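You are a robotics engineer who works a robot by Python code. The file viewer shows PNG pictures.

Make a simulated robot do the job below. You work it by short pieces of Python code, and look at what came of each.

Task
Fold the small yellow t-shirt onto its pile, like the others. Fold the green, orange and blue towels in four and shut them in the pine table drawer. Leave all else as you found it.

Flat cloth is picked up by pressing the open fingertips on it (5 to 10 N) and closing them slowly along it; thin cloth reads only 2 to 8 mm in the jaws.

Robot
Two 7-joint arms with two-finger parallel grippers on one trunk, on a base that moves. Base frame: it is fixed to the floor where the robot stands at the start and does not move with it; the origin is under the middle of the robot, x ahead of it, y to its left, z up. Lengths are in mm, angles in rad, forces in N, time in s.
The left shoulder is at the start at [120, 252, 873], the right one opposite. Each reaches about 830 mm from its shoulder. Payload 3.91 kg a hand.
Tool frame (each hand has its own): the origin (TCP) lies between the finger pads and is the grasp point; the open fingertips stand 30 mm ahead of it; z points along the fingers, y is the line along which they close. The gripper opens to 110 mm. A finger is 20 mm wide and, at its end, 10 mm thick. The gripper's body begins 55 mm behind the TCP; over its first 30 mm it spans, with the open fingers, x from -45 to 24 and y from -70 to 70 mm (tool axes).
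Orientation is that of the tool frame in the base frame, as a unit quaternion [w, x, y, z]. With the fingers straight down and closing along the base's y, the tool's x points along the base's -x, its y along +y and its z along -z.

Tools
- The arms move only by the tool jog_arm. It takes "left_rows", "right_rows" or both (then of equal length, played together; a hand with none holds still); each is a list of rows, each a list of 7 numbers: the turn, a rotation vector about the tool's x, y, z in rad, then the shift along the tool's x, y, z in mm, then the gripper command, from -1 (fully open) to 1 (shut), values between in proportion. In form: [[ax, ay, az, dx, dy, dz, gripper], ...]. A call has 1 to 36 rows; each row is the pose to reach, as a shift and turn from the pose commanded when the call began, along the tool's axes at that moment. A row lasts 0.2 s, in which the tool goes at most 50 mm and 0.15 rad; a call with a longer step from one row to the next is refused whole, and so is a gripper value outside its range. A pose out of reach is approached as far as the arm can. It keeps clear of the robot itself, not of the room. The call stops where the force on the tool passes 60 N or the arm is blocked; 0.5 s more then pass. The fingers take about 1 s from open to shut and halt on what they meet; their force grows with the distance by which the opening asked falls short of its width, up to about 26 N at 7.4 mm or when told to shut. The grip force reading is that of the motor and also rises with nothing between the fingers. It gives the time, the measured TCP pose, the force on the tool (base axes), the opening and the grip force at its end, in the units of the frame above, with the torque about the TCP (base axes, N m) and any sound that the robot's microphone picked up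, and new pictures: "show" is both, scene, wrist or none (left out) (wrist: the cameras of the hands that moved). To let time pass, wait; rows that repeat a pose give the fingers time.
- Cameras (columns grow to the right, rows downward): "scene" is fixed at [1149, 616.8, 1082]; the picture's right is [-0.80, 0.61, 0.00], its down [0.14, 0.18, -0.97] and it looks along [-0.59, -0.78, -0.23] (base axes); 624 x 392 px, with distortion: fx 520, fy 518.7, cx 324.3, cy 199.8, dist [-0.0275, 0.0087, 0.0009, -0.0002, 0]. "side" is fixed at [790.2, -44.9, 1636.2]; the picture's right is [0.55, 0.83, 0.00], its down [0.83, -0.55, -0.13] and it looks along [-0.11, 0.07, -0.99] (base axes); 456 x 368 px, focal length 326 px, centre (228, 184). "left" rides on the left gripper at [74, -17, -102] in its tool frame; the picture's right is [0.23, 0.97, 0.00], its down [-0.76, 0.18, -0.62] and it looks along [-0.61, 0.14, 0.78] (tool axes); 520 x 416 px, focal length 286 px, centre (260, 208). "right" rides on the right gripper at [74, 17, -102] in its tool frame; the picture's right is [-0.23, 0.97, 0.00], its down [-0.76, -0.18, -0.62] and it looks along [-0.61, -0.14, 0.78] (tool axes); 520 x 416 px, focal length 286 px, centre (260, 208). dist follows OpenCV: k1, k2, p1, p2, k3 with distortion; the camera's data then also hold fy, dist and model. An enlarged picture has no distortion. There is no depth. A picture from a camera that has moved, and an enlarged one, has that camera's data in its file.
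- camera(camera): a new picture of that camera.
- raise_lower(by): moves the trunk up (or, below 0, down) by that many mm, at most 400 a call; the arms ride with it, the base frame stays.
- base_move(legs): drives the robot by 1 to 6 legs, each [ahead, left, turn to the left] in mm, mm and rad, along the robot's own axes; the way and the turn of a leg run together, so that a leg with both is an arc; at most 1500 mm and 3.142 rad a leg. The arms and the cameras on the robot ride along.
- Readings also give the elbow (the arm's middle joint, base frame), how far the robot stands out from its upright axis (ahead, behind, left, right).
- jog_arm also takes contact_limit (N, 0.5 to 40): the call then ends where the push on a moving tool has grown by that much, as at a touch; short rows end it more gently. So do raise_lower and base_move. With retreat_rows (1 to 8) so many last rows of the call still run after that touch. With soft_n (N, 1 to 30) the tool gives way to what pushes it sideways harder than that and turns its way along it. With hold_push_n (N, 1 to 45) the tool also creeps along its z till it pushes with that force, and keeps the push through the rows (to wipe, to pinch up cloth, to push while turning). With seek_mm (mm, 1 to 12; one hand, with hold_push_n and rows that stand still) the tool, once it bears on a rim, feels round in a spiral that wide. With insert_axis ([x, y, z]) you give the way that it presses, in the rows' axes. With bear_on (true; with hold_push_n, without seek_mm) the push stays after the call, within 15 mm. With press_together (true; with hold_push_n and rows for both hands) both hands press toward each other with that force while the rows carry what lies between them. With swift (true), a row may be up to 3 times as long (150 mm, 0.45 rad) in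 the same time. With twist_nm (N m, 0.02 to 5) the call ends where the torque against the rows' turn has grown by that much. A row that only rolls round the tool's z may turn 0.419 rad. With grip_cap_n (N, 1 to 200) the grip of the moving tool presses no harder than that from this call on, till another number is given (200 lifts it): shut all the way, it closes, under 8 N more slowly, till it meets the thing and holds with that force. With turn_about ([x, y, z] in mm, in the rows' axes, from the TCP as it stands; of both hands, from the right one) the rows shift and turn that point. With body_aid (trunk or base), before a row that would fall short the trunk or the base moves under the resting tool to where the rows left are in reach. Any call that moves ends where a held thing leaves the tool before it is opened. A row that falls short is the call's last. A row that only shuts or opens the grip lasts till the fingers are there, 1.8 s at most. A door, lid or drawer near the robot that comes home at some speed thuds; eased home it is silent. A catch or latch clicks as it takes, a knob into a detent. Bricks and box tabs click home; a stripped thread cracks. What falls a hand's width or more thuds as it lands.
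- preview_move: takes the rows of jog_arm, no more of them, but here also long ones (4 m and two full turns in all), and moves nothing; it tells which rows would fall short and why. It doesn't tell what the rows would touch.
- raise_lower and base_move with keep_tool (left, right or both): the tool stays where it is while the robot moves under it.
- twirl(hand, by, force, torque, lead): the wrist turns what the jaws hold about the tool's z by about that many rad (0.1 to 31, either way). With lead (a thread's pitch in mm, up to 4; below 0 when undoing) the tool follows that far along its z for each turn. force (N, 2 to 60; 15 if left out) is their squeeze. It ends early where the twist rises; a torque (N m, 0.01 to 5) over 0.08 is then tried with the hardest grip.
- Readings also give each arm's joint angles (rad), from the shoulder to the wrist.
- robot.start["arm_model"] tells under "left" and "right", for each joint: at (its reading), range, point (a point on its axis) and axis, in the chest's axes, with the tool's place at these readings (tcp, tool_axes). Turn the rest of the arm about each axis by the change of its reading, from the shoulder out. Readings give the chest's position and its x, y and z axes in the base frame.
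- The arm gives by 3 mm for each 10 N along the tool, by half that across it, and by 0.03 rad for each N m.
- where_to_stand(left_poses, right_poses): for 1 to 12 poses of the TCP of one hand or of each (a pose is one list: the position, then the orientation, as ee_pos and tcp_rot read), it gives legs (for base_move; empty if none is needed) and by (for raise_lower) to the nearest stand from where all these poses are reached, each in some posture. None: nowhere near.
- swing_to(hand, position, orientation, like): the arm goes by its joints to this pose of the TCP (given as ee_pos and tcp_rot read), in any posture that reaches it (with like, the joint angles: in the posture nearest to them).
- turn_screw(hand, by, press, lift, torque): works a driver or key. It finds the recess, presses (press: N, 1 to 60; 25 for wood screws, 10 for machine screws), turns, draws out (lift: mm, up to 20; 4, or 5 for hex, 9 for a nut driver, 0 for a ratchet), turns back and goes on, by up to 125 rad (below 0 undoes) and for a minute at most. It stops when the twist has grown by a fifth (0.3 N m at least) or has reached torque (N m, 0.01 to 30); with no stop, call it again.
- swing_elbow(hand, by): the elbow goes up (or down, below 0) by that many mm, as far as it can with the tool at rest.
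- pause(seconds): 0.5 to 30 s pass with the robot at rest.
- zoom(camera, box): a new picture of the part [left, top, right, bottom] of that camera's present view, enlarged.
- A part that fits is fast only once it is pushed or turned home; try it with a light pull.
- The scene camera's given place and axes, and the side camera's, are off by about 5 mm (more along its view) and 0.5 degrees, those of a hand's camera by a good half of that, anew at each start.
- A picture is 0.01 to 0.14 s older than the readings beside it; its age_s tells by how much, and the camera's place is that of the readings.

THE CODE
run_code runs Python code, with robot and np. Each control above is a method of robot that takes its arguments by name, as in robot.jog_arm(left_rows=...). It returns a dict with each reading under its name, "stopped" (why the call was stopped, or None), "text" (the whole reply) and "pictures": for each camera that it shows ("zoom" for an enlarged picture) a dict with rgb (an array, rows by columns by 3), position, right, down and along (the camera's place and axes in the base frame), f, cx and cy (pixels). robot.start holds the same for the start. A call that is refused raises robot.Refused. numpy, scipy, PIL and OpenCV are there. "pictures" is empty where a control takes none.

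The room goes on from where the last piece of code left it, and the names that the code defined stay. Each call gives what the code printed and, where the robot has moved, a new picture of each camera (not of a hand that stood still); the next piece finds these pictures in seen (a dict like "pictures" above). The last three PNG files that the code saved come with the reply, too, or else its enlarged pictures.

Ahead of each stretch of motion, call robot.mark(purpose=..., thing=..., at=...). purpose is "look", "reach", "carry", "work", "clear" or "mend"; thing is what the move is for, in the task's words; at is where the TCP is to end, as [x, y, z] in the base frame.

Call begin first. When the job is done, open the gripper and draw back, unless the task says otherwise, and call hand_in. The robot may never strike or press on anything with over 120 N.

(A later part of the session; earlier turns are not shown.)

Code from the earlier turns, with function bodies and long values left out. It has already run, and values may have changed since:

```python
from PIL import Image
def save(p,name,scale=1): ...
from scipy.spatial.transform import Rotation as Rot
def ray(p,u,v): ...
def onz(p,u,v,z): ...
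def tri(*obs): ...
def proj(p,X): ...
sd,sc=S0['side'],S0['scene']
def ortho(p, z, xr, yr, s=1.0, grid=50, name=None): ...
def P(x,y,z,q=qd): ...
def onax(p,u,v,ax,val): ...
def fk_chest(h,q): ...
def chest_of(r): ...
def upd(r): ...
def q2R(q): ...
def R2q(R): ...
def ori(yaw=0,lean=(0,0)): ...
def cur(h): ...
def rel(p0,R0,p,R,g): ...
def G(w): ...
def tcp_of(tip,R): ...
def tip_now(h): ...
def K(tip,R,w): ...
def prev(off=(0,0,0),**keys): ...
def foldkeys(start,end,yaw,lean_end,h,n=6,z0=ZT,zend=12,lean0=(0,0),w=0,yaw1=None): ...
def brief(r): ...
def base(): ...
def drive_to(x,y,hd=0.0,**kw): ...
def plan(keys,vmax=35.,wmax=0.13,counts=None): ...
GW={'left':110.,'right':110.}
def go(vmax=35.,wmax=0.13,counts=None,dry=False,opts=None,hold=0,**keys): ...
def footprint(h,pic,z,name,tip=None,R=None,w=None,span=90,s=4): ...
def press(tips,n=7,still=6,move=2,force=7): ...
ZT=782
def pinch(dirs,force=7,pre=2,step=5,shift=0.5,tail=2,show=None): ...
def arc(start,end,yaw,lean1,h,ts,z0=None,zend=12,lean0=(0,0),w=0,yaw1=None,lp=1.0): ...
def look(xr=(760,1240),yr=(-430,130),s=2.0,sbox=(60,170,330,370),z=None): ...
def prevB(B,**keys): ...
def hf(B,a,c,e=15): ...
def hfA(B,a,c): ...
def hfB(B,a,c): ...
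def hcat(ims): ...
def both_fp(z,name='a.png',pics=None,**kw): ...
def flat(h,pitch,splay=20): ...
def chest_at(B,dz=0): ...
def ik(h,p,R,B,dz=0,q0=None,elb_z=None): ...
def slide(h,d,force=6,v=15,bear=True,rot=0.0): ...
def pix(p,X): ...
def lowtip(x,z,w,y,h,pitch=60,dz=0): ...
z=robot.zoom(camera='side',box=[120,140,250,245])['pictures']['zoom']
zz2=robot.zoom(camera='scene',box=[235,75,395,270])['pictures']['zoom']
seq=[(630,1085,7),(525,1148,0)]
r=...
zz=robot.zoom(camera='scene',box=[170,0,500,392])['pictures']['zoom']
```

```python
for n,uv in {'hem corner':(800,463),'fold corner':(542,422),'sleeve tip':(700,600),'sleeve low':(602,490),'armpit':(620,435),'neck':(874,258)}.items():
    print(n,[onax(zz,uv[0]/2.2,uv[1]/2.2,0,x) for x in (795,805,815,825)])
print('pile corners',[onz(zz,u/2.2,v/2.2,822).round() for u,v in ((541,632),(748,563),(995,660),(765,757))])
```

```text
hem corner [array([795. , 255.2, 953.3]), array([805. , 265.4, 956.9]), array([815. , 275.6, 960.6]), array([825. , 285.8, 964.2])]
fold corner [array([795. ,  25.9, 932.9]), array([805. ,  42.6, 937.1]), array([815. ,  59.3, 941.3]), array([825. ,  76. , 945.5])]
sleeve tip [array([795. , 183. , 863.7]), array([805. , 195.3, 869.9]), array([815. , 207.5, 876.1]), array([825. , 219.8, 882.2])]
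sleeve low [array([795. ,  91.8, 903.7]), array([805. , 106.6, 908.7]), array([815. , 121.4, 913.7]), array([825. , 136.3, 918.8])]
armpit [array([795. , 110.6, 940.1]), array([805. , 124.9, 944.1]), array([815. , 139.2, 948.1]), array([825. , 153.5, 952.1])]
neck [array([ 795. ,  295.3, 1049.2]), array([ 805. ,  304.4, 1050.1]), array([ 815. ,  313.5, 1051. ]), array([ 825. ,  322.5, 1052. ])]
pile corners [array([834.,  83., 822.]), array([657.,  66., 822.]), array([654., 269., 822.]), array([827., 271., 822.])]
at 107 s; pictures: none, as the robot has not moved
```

```python
YL,YR=235,100
def page(seq,vmax=15,w=0,**kw): return go(vmax=vmax,left=[K([x,YL,z],flat('left',p),w) for x,z,p in seq],right=[K([x,YR,z],flat('right',p),w) for x,z,p in seq],**kw)
robot.mark(purpose='mend',thing='small yellow t-shirt: lay the loose flap on the pile',at=[665,167,1030])
r=page([(778,1100,0),(735,1058,0),(695,1024,0),(662,1000,0)])
zz=robot.zoom(camera='scene',box=[255,150,505,392])['pictures']['zoom']; save(zz,'a.png',2.2)
```

```text
t 110.2 stopped: None base [299.5, 205.9, -0.006]
  left tip [661.8 234.7 999.4] F [-0.1, 0.1, -0.9] w 7.1 gf 22.5 elb [680.9, 594.8, 1090.0] q [2.384, 0.513, -1.138, 2.119, -1.168, 1.569, 0.148]
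  right tip [661.9 100.2 999.9] F [-0.2, 0.7, -0.6] w 7.3 gf 23.5 elb [631.9, -259.0, 1089.9] q [2.423, 0.764, -1.162, 2.197, -1.058, 1.566, -0.014]
  * left joints allow a turn about the tool's z of [3.142, -3.142]
  * right joints allow a turn about the tool's z of [3.142, -3.142]
  * stops so far 1
at 110 s; pictures: scene, right, left, side, a.png
```

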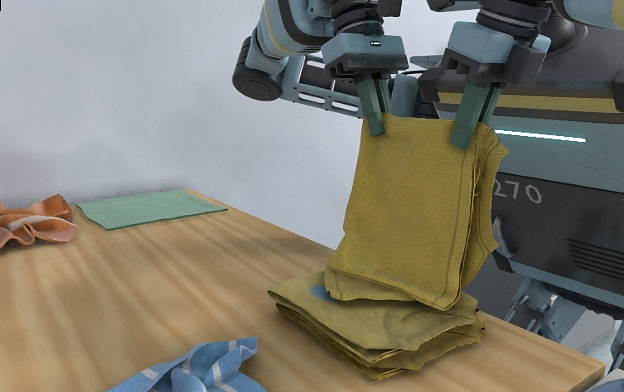

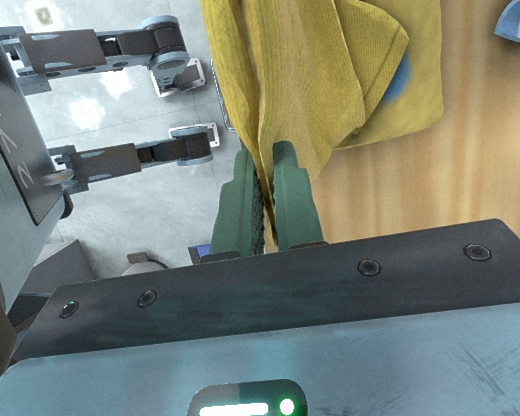

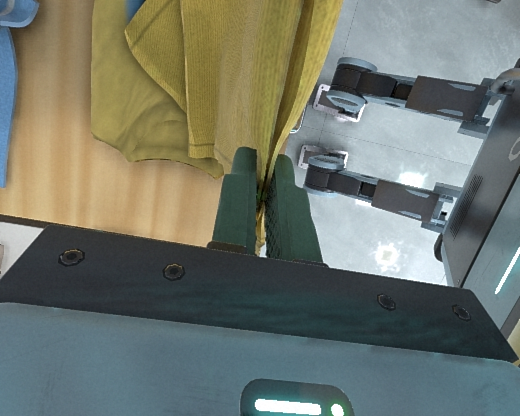

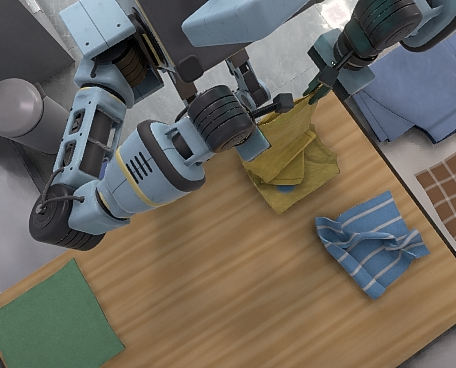

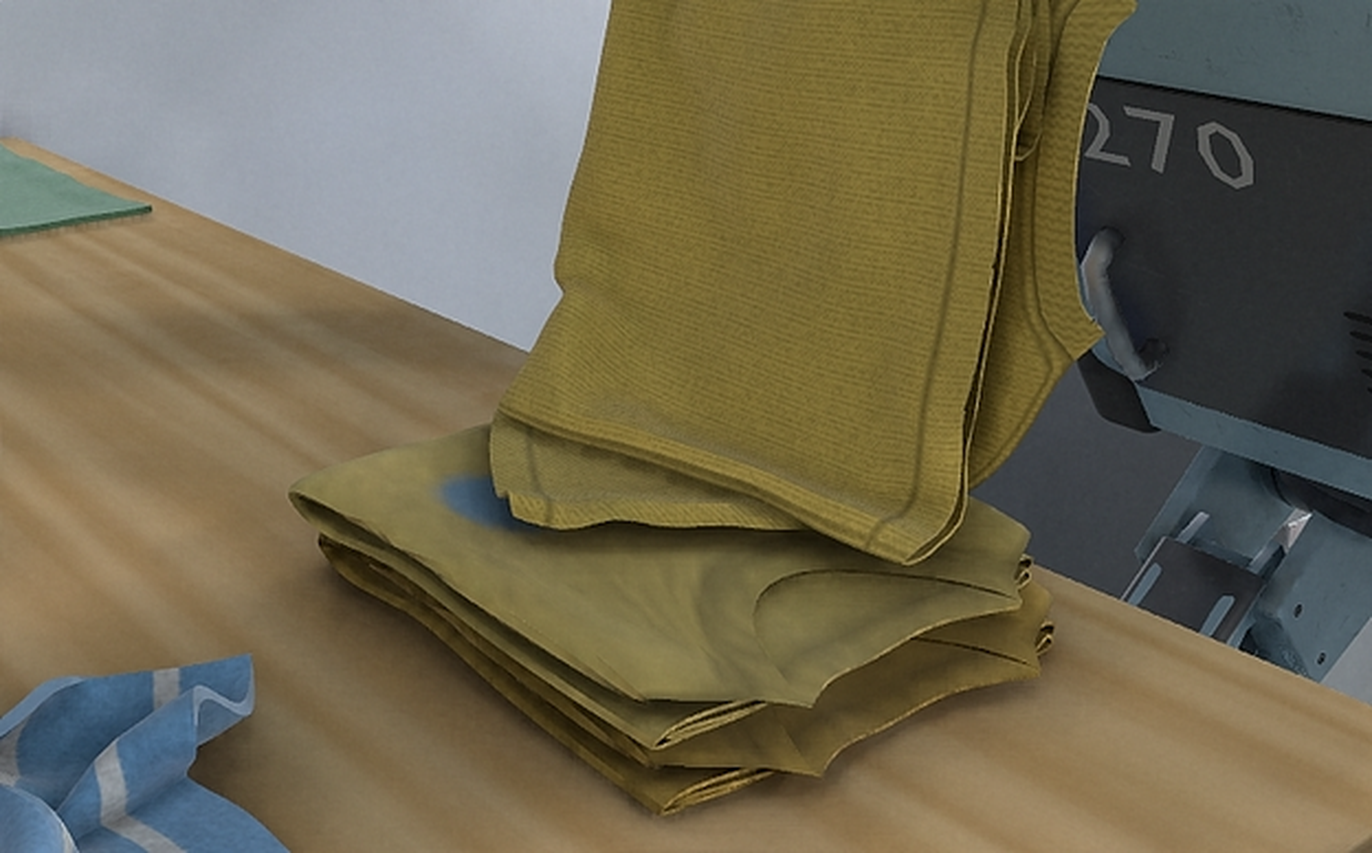

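```python
z=robot.zoom(camera='side',box=[230,100,350,220])['pictures']['zoom']
a=ortho(z,828,(600,860),(40,320),2.2); b_=ortho(seen['right'],828,(600,860),(40,320),2.2); c_=ortho(seen['left'],828,(600,860),(40,320),2.2)
Image.fromarray(hcat([a,b_,c_])).save('a.png'); save(z,'b.png',2)
```

```text
at 111 s; pictures: a.png, b.png
```

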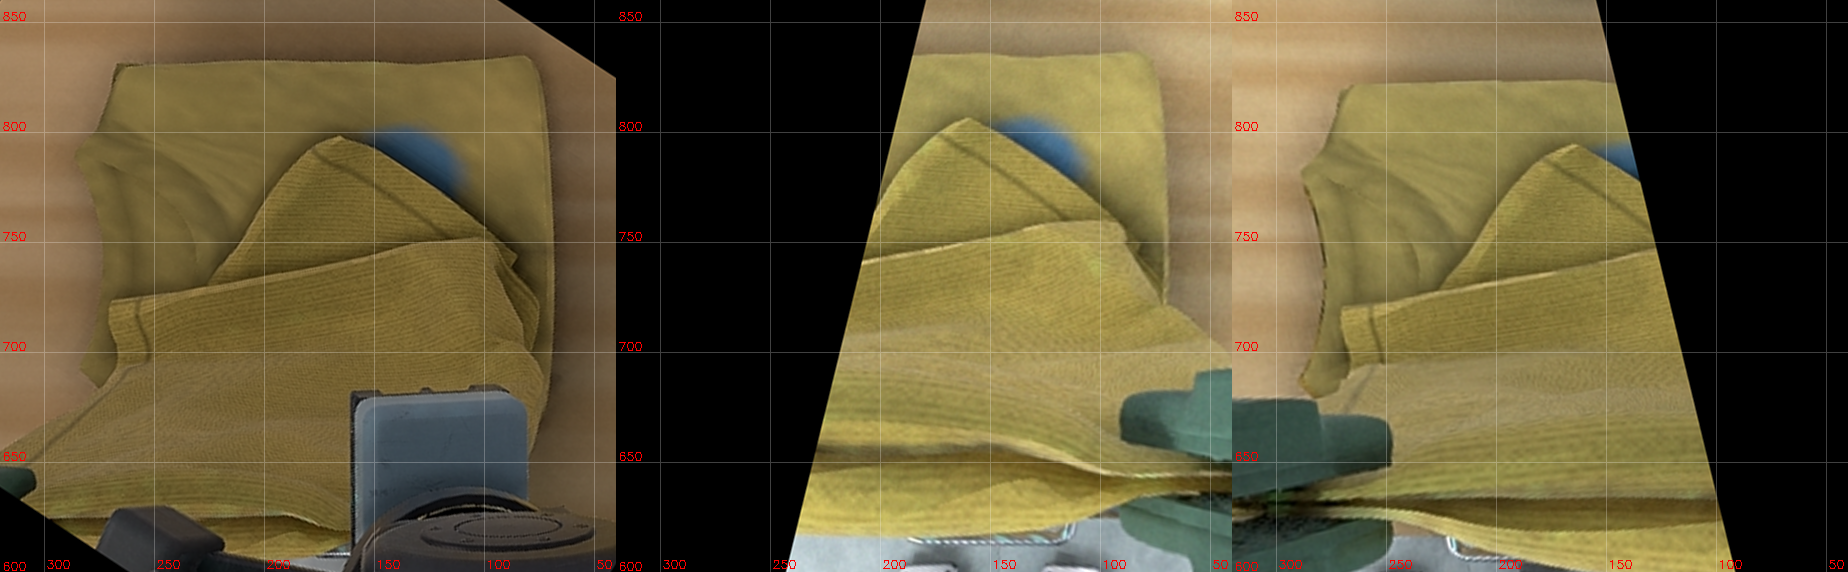

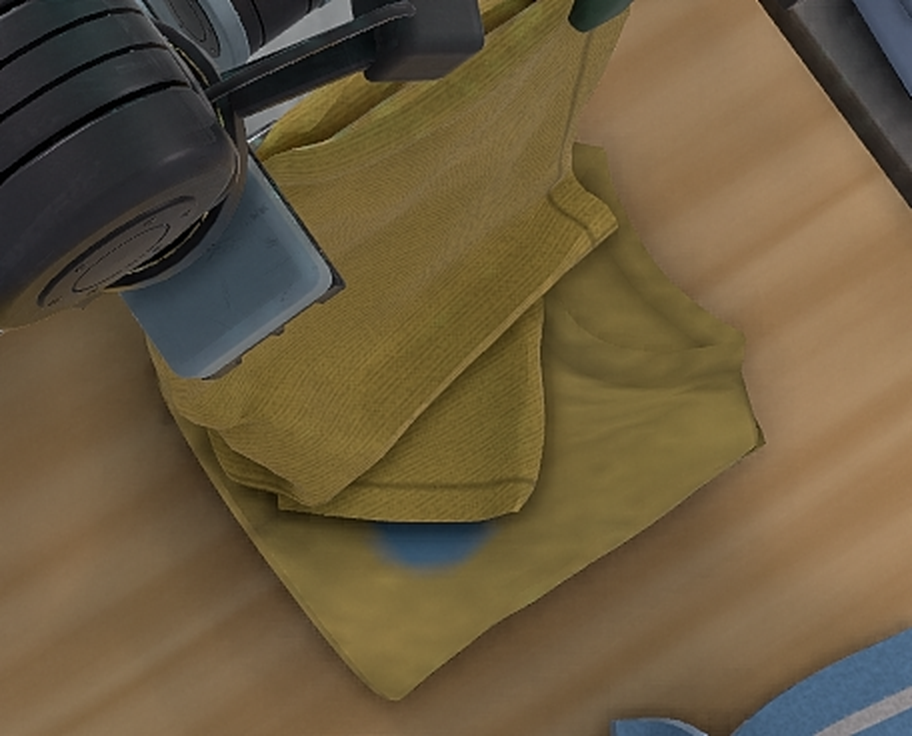

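```python
r=go(vmax=10,left=[K([638,YL,999],flat('left',-8),0)],right=[K([620,YR,999],flat('right',-8),0)])
zz=robot.zoom(camera='scene',box=[255,150,505,392])['pictures']['zoom']; save(zz,'a.png',2.2)
z=robot.zoom(camera='side',box=[230,100,350,220])['pictures']['zoom']; ortho(z,830,(600,860),(40,320),3,name='b.png');
```

```text
t 112.3 stopped: None base [299.5, 205.9, -0.006]
  left tip [638.1 234.8 999.1] F [0.2, -0.8, -0.9] w 7.1 gf 22.1 elb [683.1, 594.1, 1083.0] q [2.358, 0.51, -1.119, 2.115, -1.063, 1.564, 0.194]
  right tip [619.6  99.8 999.2] F [0.1, 0.8, 0.0] w 7.3 gf 23.9 elb [630.0, -261.0, 1088.1] q [2.409, 0.773, -1.133, 2.246, -0.923, 1.553, 0.075]
  * left joints allow a turn about the tool's z of [3.316, -3.142]
  * right joints allow a turn about the tool's z of [3.142, -3.316]
  * stops so far 1
at 113 s; pictures: scene, right, left, side, a.png, b.png
```

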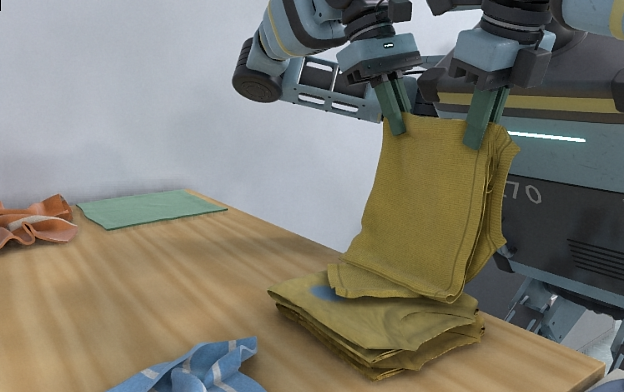

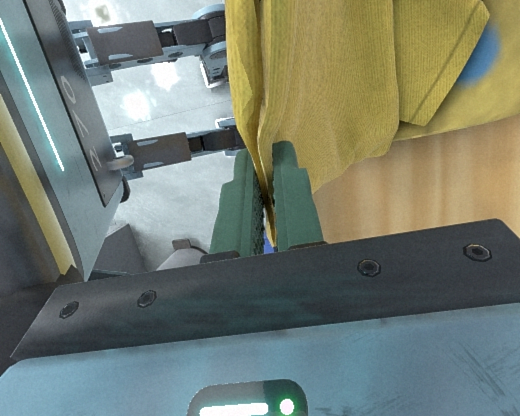

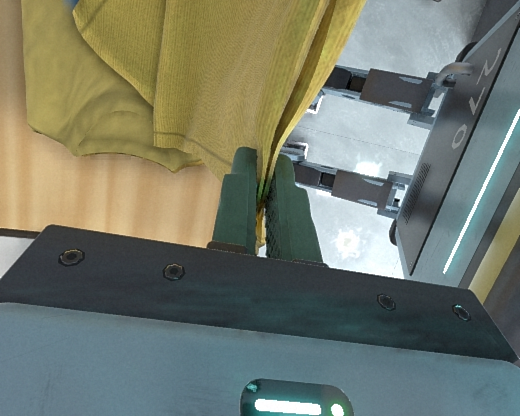

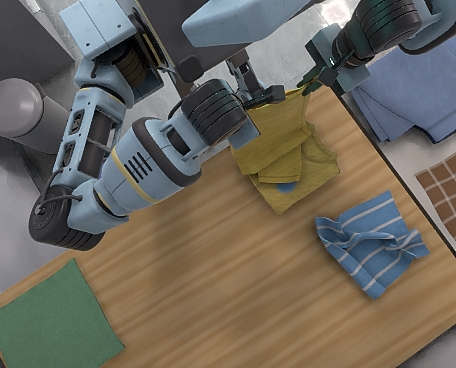

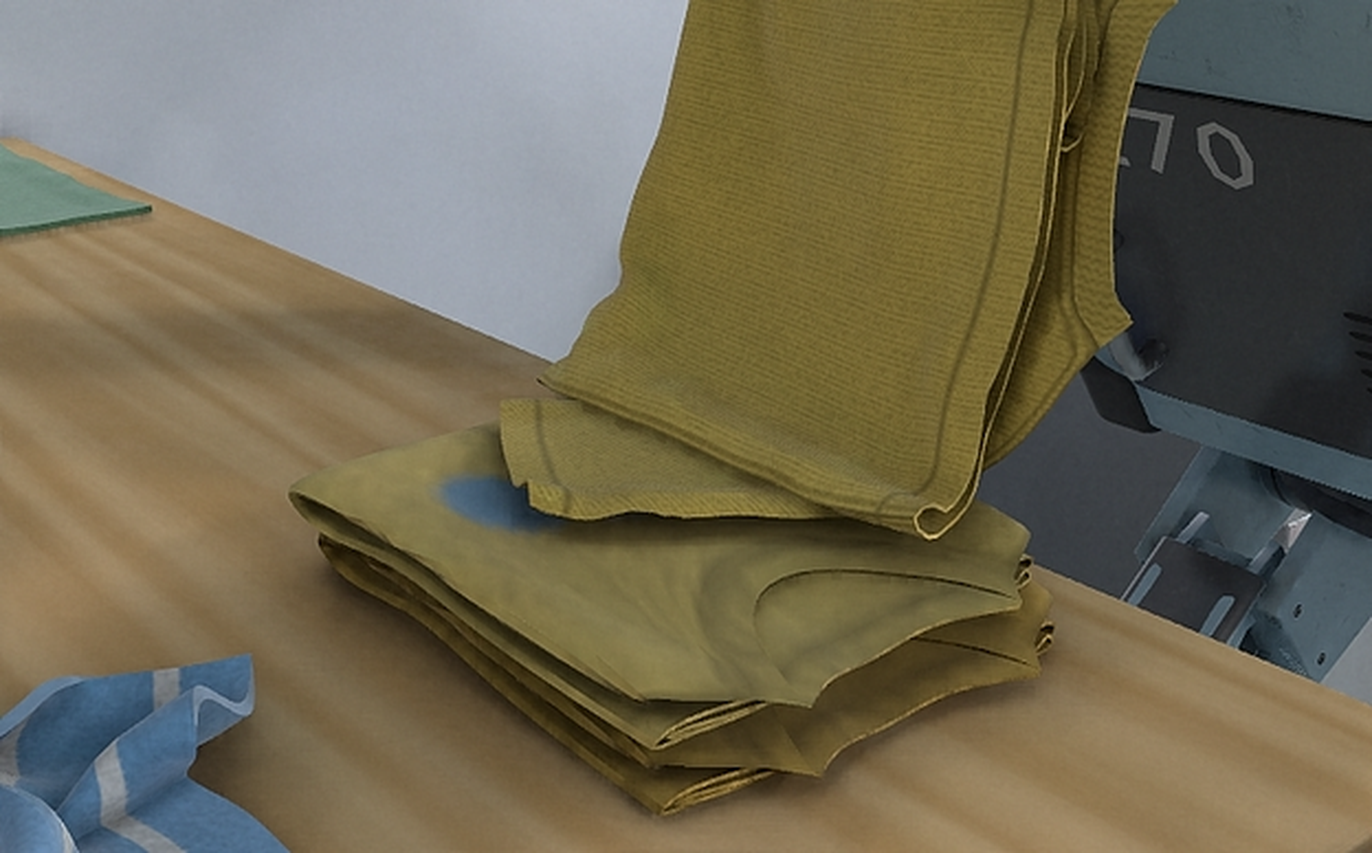

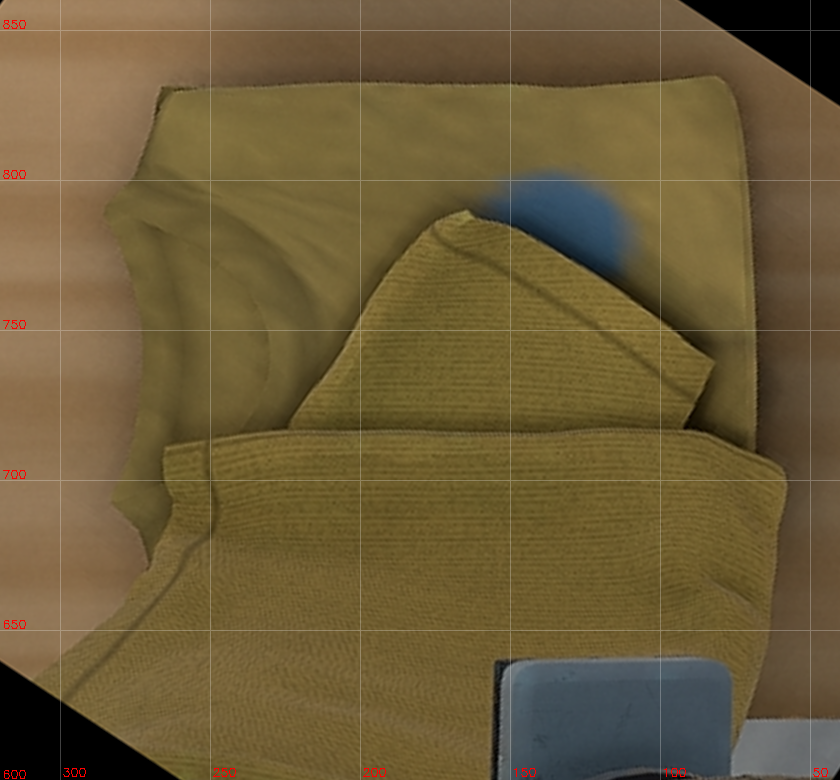

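```python
robot.mark(purpose='carry',thing='small yellow t-shirt: lay it on its pile',at=[818,167,868])
r=page([(636,980,-8),(668,966,-14),(715,945,-26),(760,908,-38),(787,872,-45),(795,850,-45)],vmax=16)
zz=robot.zoom(camera='scene',box=[235,150,505,392])['pictures']['zoom']; save(zz,'a.png',2.2)
z=robot.zoom(camera='side',box=[230,100,350,220])['pictures']['zoom']; ortho(z,845,(600,860),(40,320),3,name='b.png');
```

```text
t 117.3 stopped: None base [299.5, 205.9, -0.006]
  left tip [794.5 235.5 849.9] F [-1.3, 0.7, -1.0] w 7.1 gf 21.6 elb [710.0, 515.0, 965.9] q [1.988, 0.265, -1.292, 1.119, -0.988, 1.857, -0.428]
  right tip [795.7 101.8 850.1] F [-0.4, 0.3, 0.3] w 7.1 gf 23.0 elb [694.9, -159.1, 977.0] q [2.021, 0.424, -1.363, 1.19, -0.925, 1.887, -0.517]
  * left joints allow a turn about the tool's z of [2.618, -4.014]
  * right joints allow a turn about the tool's z of [4.014, -2.443]
  * stops so far 1
at 118 s; pictures: scene, right, left, side, a.png, b.png
```

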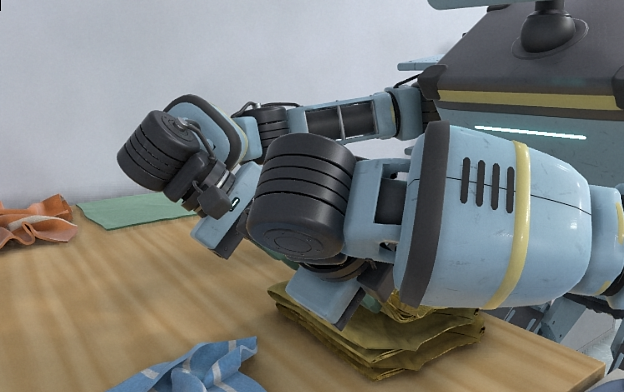

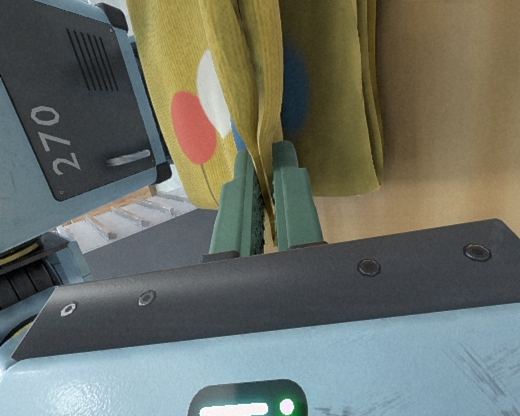

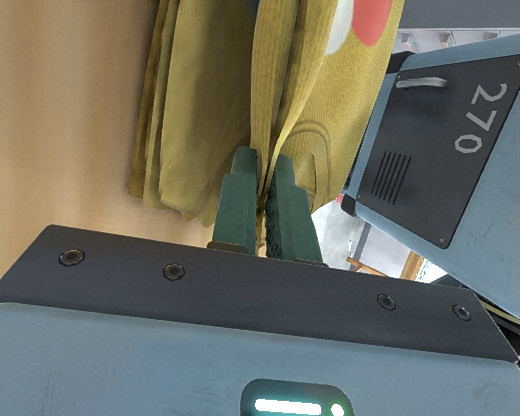

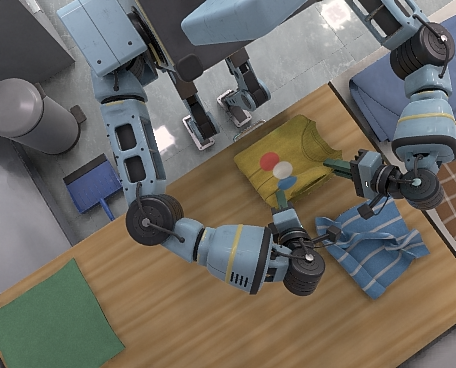

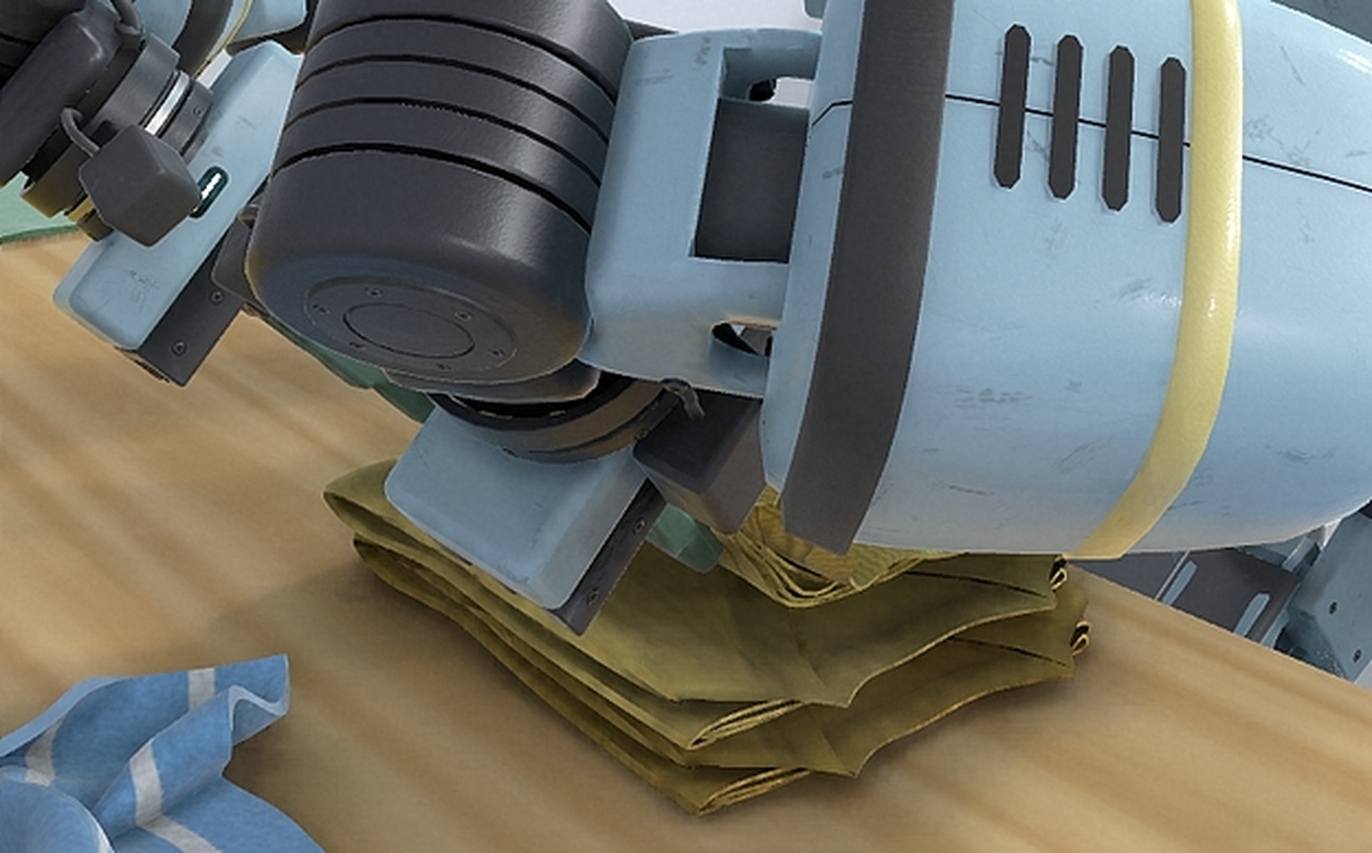

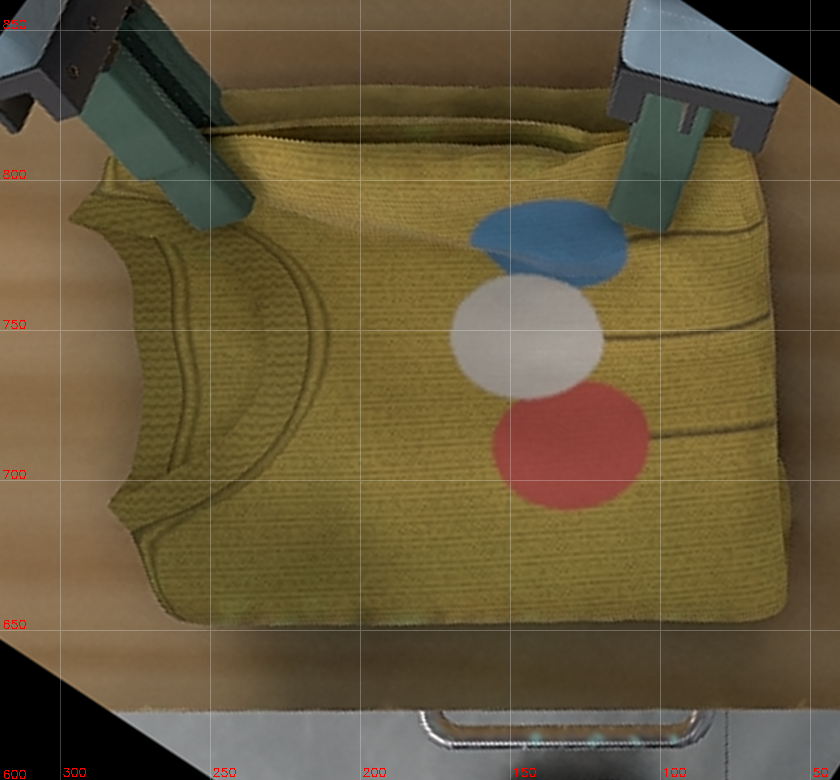

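```python
robot.mark(purpose='clear',thing='small yellow t-shirt',at=[900,167,990])
ks={}
for h,y in (('left',YL),('right',YR)):
    R=flat(h,-45); zt=R.apply([0,0,1]); t=np.array([794,y+(0.5 if h=='left' else 1.5),851.])
    ks[h]=[K(t+[-2,0,2],R,24),K(t-zt*30+[3,0,-4],R,28),K(t-zt*62+[6,0,-6],flat(h,-42),30),K([880,y+(25 if h=='left' else -45),965],flat(h,-15),36)]
r=go(counts=[3,3,3,4],**ks)
zz=robot.zoom(camera='scene',box=[235,170,505,392])['pictures']['zoom']; save(zz,'a.png',2.2)
z=robot.zoom(camera='side',box=[230,100,350,220])['pictures']['zoom']; ortho(z,840,(600,860),(40,320),3,name='b.png');
```

```text
t 120.9 stopped: None base [299.4, 205.9, -0.006]
  left tip [881.  259.2 965.2] F [-0.1, 0.1, -0.7] w 34.2 gf 0.0 elb [707.9, 523.0, 1073.0] q [2.334, 0.291, -1.349, 1.068, -1.133, 1.773, -0.613]
  right tip [880.4  54.5 965.7] F [-0.6, 0.4, -0.1] w 34.2 gf 0.1 elb [684.0, -180.0, 1079.0] q [2.37, 0.492, -1.431, 1.143, -1.065, 1.803, -0.745]
  * left joints allow a turn about the tool's z of [2.443, -4.014]
  * right joints allow a turn about the tool's z of [4.189, -2.269]
  * stops so far 1
at 121 s; pictures: scene, right, left, side, a.png, b.png
```

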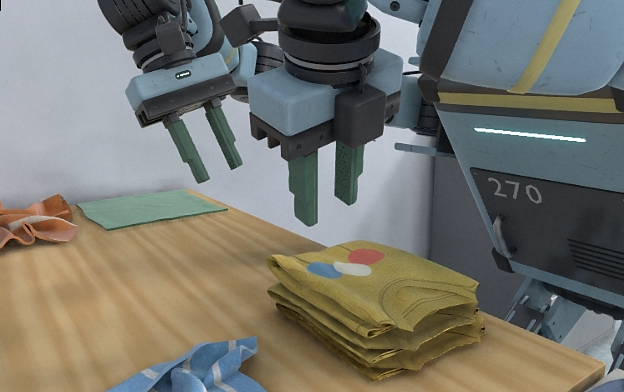

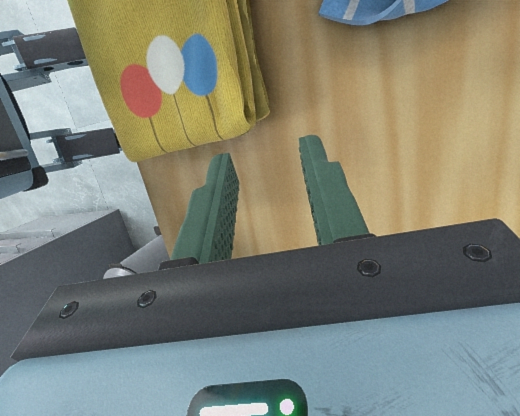

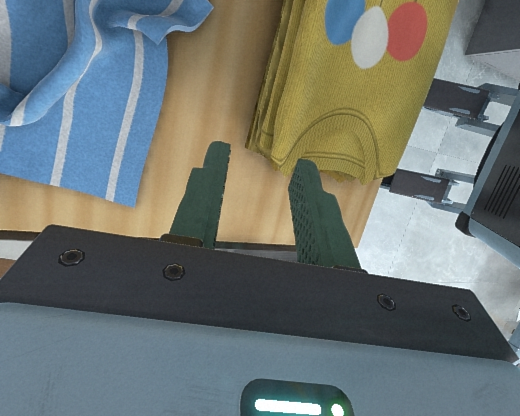

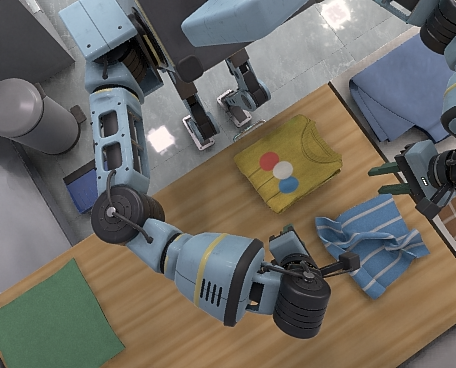

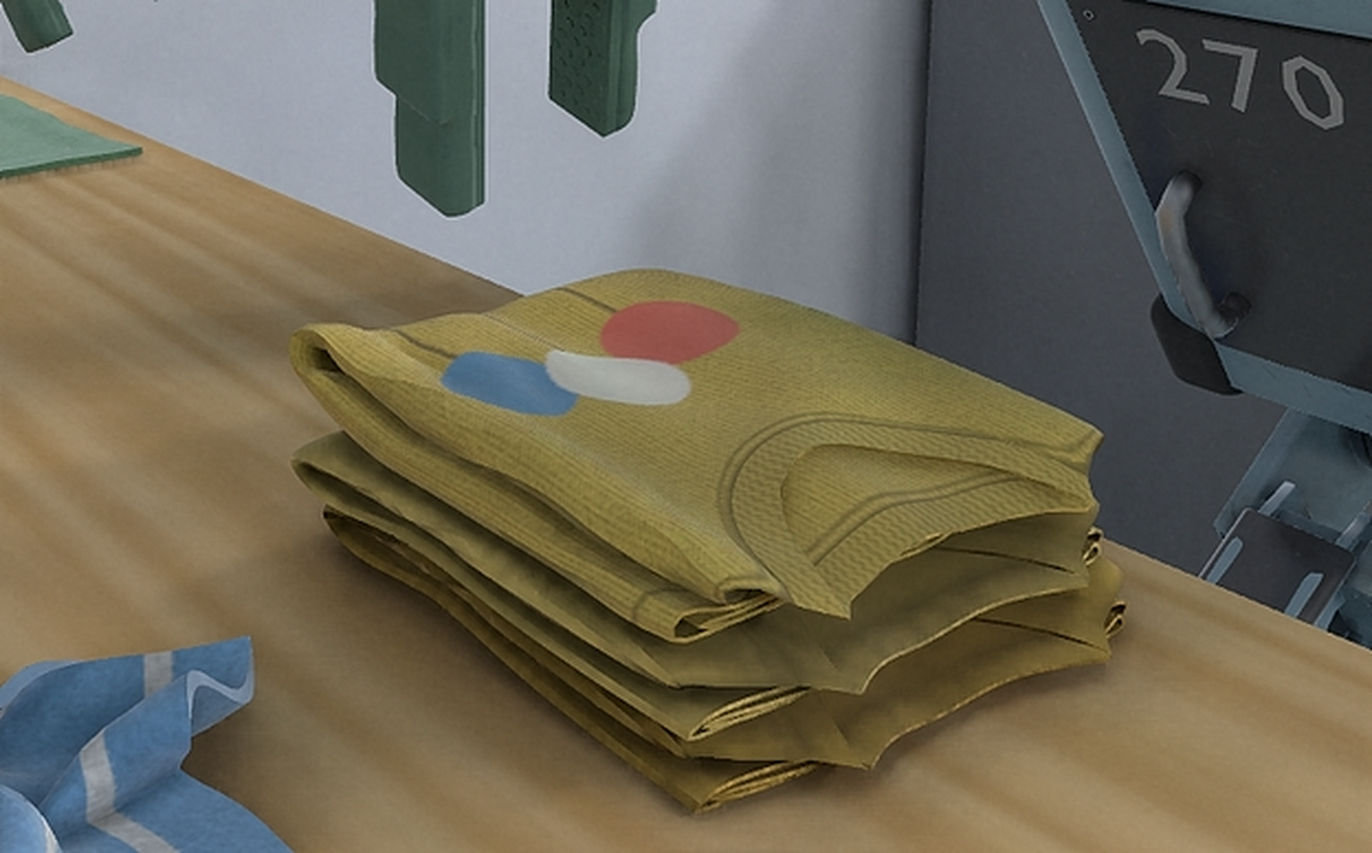

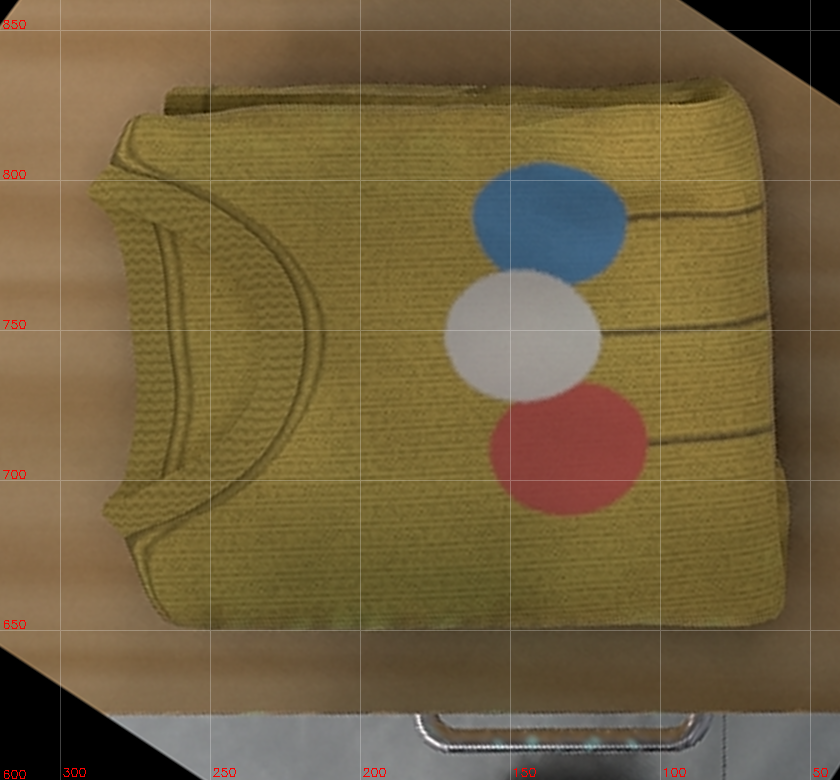

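```python
robot.mark(purpose='reach',thing='green towel',at=[768,-445,ZT+34])
r=drive_to(365,-72,0.0)
if not r['stopped']:
    r=go(vmax=40,left=[K([900,-10,ZT+165],ori(280,(0,-8)),40),K([880,10,ZT+150],ori(290),40)],right=[K([790,-420,ZT+70],ori(90,(0,3)),105),K([768,-445,ZT+9],ori(90),108)])
if r and not r['stopped']:
    r=brief(robot.jog_arm(right_rows=[[0,0,0,0,0,0,G(108)]]*4,hold_push_n=4,bear_on=True))
```

```text
t 123.7 stopped: None base [366.7, -70.4, 0.008]
  left tip [947.  -11.6 965.1] F [-0.2, -0.4, -0.5] w 34.2 gf 0.1 elb [772.1, 250.9, 1073.1] q [2.334, 0.291, -1.351, 1.068, -1.131, 1.775, -0.613]
  right tip [ 949.  -216.7  965.1] F [-0.3, 0.2, -0.2] w 34.2 gf 0.0 elb [755.2, -452.0, 1079.1] q [2.37, 0.492, -1.431, 1.143, -1.063, 1.803, -0.745]
  * stops so far 1
t 126.3 stopped: None base [366.6, -70.0, 0.008]
  left tip [879.8  11.2 932.2] F [0.4, 0.0, -0.2] w 40.2 gf 0.1 elb [755.0, 288.8, 1097.9] q [2.435, 0.414, -1.501, 1.642, -1.328, 1.719, 0.03]
  right tip [ 767.3 -443.9  791.5] F [0.3, -0.1, 0.1] w 107.7 gf 0.1 elb [535.0, -646.9, 1014.0] q [2.138, 1.421, -1.543, 2.231, -1.585, 1.564, -0.756]
  * left joints allow a turn about the tool's z of [2.967, -3.142]
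  * right joints allow a turn about the tool's z of [3.665, -2.094]
  * stops so far 1
t 127.4 stopped: None base [366.6, -70.0, 0.008]
  left tip [879.8  10.8 932.2] F [0.1, 0.0, -0.1] w 40.2 gf 0.0 elb [755.0, 288.8, 1097.9] q [2.435, 0.412, -1.501, 1.642, -1.328, 1.719, 0.028]
  right tip [ 767.3 -443.8  786.5] F [0.2, 0.1, 0.4] w 107.7 gf 0.0 elb [535.1, -647.0, 1013.1] q [2.128, 1.421, -1.55, 2.229, -1.595, 1.553, -0.756]
  * left_mean force [0.24, -0.14, -0.07]
  * right_mean force [0.06, -0.06, 0.23]
  * right_still pressing with 4
  * right joints allow a turn about the tool's z of [3.665, -2.094]
  * stops so far 1
at 127 s; pictures: scene, right, left, side
```

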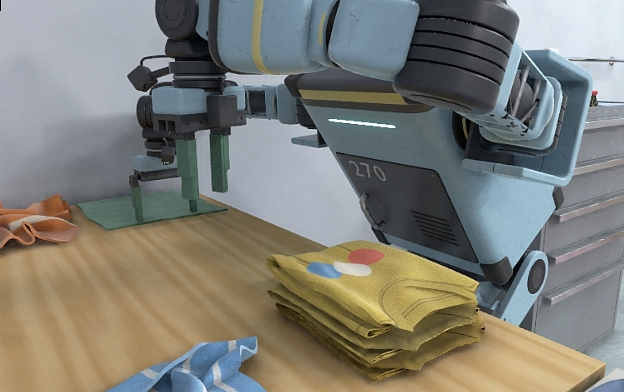

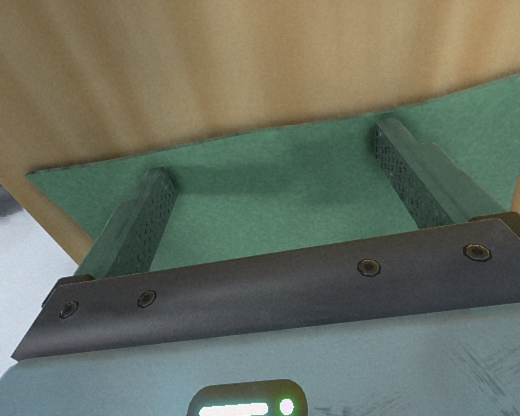

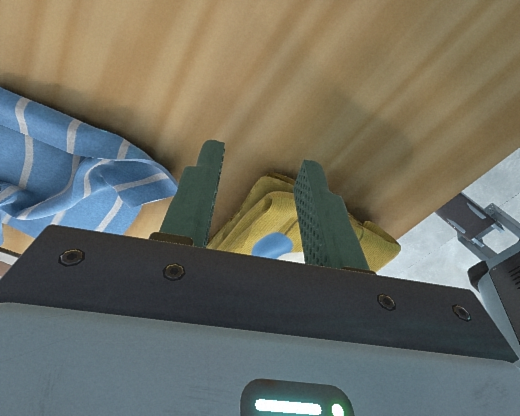

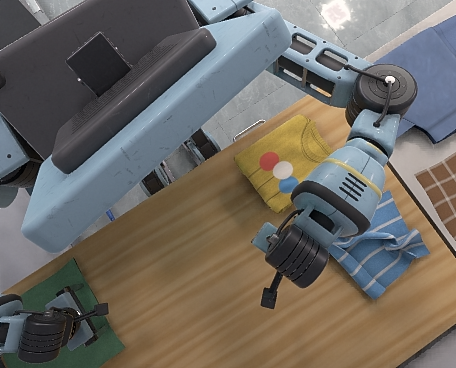

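```python
def slide(h,d,force=6,v=22,bear=False,rot=0.0,pre=0):
    p0,R0=cur(h); d=np.array([d[0],d[1],0.]); n=max(2,int(np.ceil(np.linalg.norm(d)/v)),int(np.ceil(abs(rot)/0.1)))
    ss=[(1-np.cos(np.pi*(i+1)/n))/4+(i+1)/n/2 for i in range(n)]
    rows=[rel(p0,R0,p0,R0,G(GW[h]))]*pre+[rel(p0,R0,p0+d*s,Rot.from_rotvec([0,0,rot*s])*R0,G(GW[h])) for s in ss]
    t=robot.preview_move(**{h+'_rows':rows})['text']
    if 'every row' not in t: print(t); return None
    return brief(robot.jog_arm(**{h+'_rows':rows},hold_push_n=force,**({'bear_on':True} if bear else {})))
robot.mark(purpose='carry',thing='green towel: slide to the middle of the table',at=[783,-127,ZT+33])
r=slide('right',(15,317),force=5,pre=3)
```

```text
t 131.4 stopped: None base [366.6, -70.0, 0.008]
  left tip [879.6  10.8 932.4] F [0.4, -0.3, -0.1] w 40.2 gf 0.0 elb [755.0, 288.8, 1097.9] q [2.435, 0.412, -1.501, 1.642, -1.328, 1.721, 0.028]
  right tip [ 782.8 -127.1  784.4] F [-0.1, -2.4, 5.1] w 107.7 gf 0.0 elb [767.0, -434.1, 983.9] q [2.07, 0.436, -1.494, 2.053, -1.646, 1.646, 0.047]
  * right joints allow a turn about the tool's z of [2.967, -2.967]
  * stops so far 1
at 131 s; pictures: scene, right, side
```

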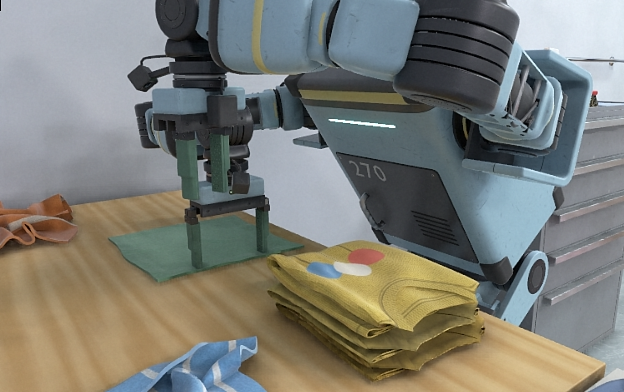

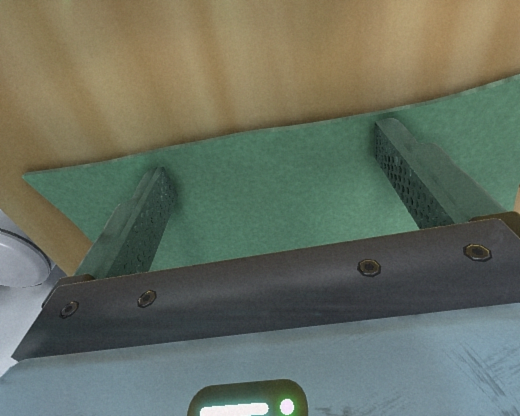

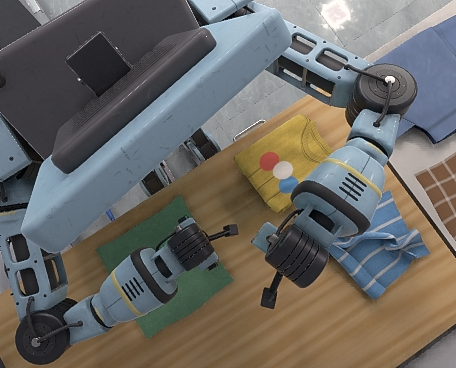

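```python
def top(xr,yr,z=None,s=2.4,name='b.png'):
    uv=proj(sd,[[x,y,ZT] for x in xr for y in yr]); box=[max(0,uv[:,0].min()),max(0,uv[:,1].min()),min(456,uv[:,0].max()),min(368,uv[:,1].max())]
    zs=robot.zoom(camera='side',box=[int(v) for v in box])['pictures']['zoom']; ortho(zs,ZT+4 if z is None else z,xr,yr,s,name=name); return zs
def front(box,name='a.png',s=1.8):
    zz=robot.zoom(camera='scene',box=list(box))['pictures']['zoom']; save(zz,name,s); return zz
_=top((600,960),(-410,-50))
```

```text
at 131 s; pictures: b.png
```

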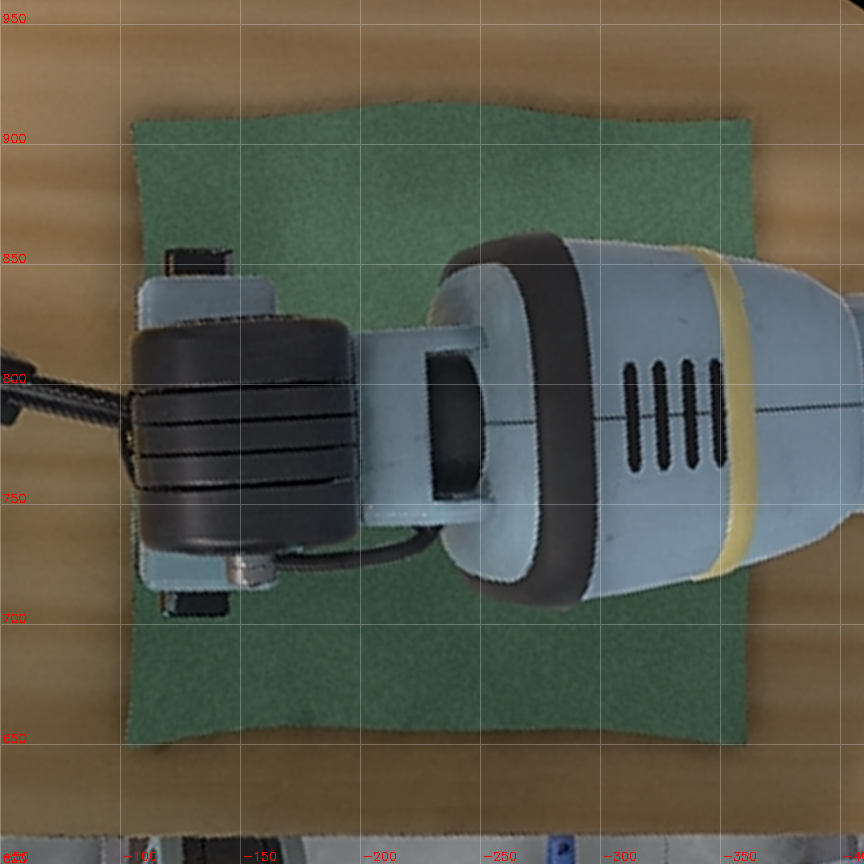

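```python
robot.mark(purpose='reach',thing='green towel: far corners',at=[885,-131,ZT+34])
r=go(left=[K([882,-10,ZT+130],ori(296),46),K([884,-110,ZT+60],ori(313),46),K([884.5,-130.5,ZT+6],ori(315),46)],
     right=[K([795,-150,ZT+45],ori(85),95),K([878,-325,ZT+45],ori(48),46),K([884.5,-336.5,ZT+6],ori(45),46)])
if r and not r['stopped']:
    robot.mark(purpose='work',thing='green towel: pinch the far corners',at=[870,-145,ZT+32])
    r=pinch({'left':(-1,-1),'right':(-1,1)},pre=3,force=7,step=6,tail=1)
    _=front((90,190,310,310))
```

```text
t 133.9 stopped: None base [366.6, -70.0, 0.008]
  left tip [ 883.7 -130.5  788.1] F [0.0, 0.1, 0.1] w 46.2 gf 0.0 elb [782.9, 160.0, 1031.0] q [2.241, 0.017, -1.67, 1.361, -1.482, 1.489, 0.541]
  right tip [ 884.5 -336.4  785.9] F [0.0, -0.6, 0.9] w 45.5 gf 0.1 elb [681.1, -567.0, 991.9] q [2.065, 0.916, -1.445, 1.855, -1.623, 1.625, 0.152]
  * left joints allow a turn about the tool's z of [3.491, -2.443]
  * right joints allow a turn about the tool's z of [2.793, -3.142]
  * stops so far 1
t 141.2 stopped: None base [366.6, -70.0, 0.008]
  left tip [ 869.5 -144.8  783.5] F [0.5, 1.1, 6.7] w 6.9 gf 4.6 elb [782.9, 149.9, 1029.2] q [2.234, -0.01, -1.674, 1.381, -1.496, 1.48, 0.59]
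  right tip [ 870.1 -321.3  784.4] F [1.9, -0.4, 7.0] w 6.0 gf 4.9 elb [682.1, -565.9, 989.1] q [2.054, 0.911, -1.44, 1.922, -1.634, 1.623, 0.225]
  * left joints allow a turn about the tool's z of [3.491, -2.443]
  * right joints allow a turn about the tool's z of [2.793, -3.142]
  * stops so far 1
at 141 s; pictures: scene, right, left, side, a.png
```

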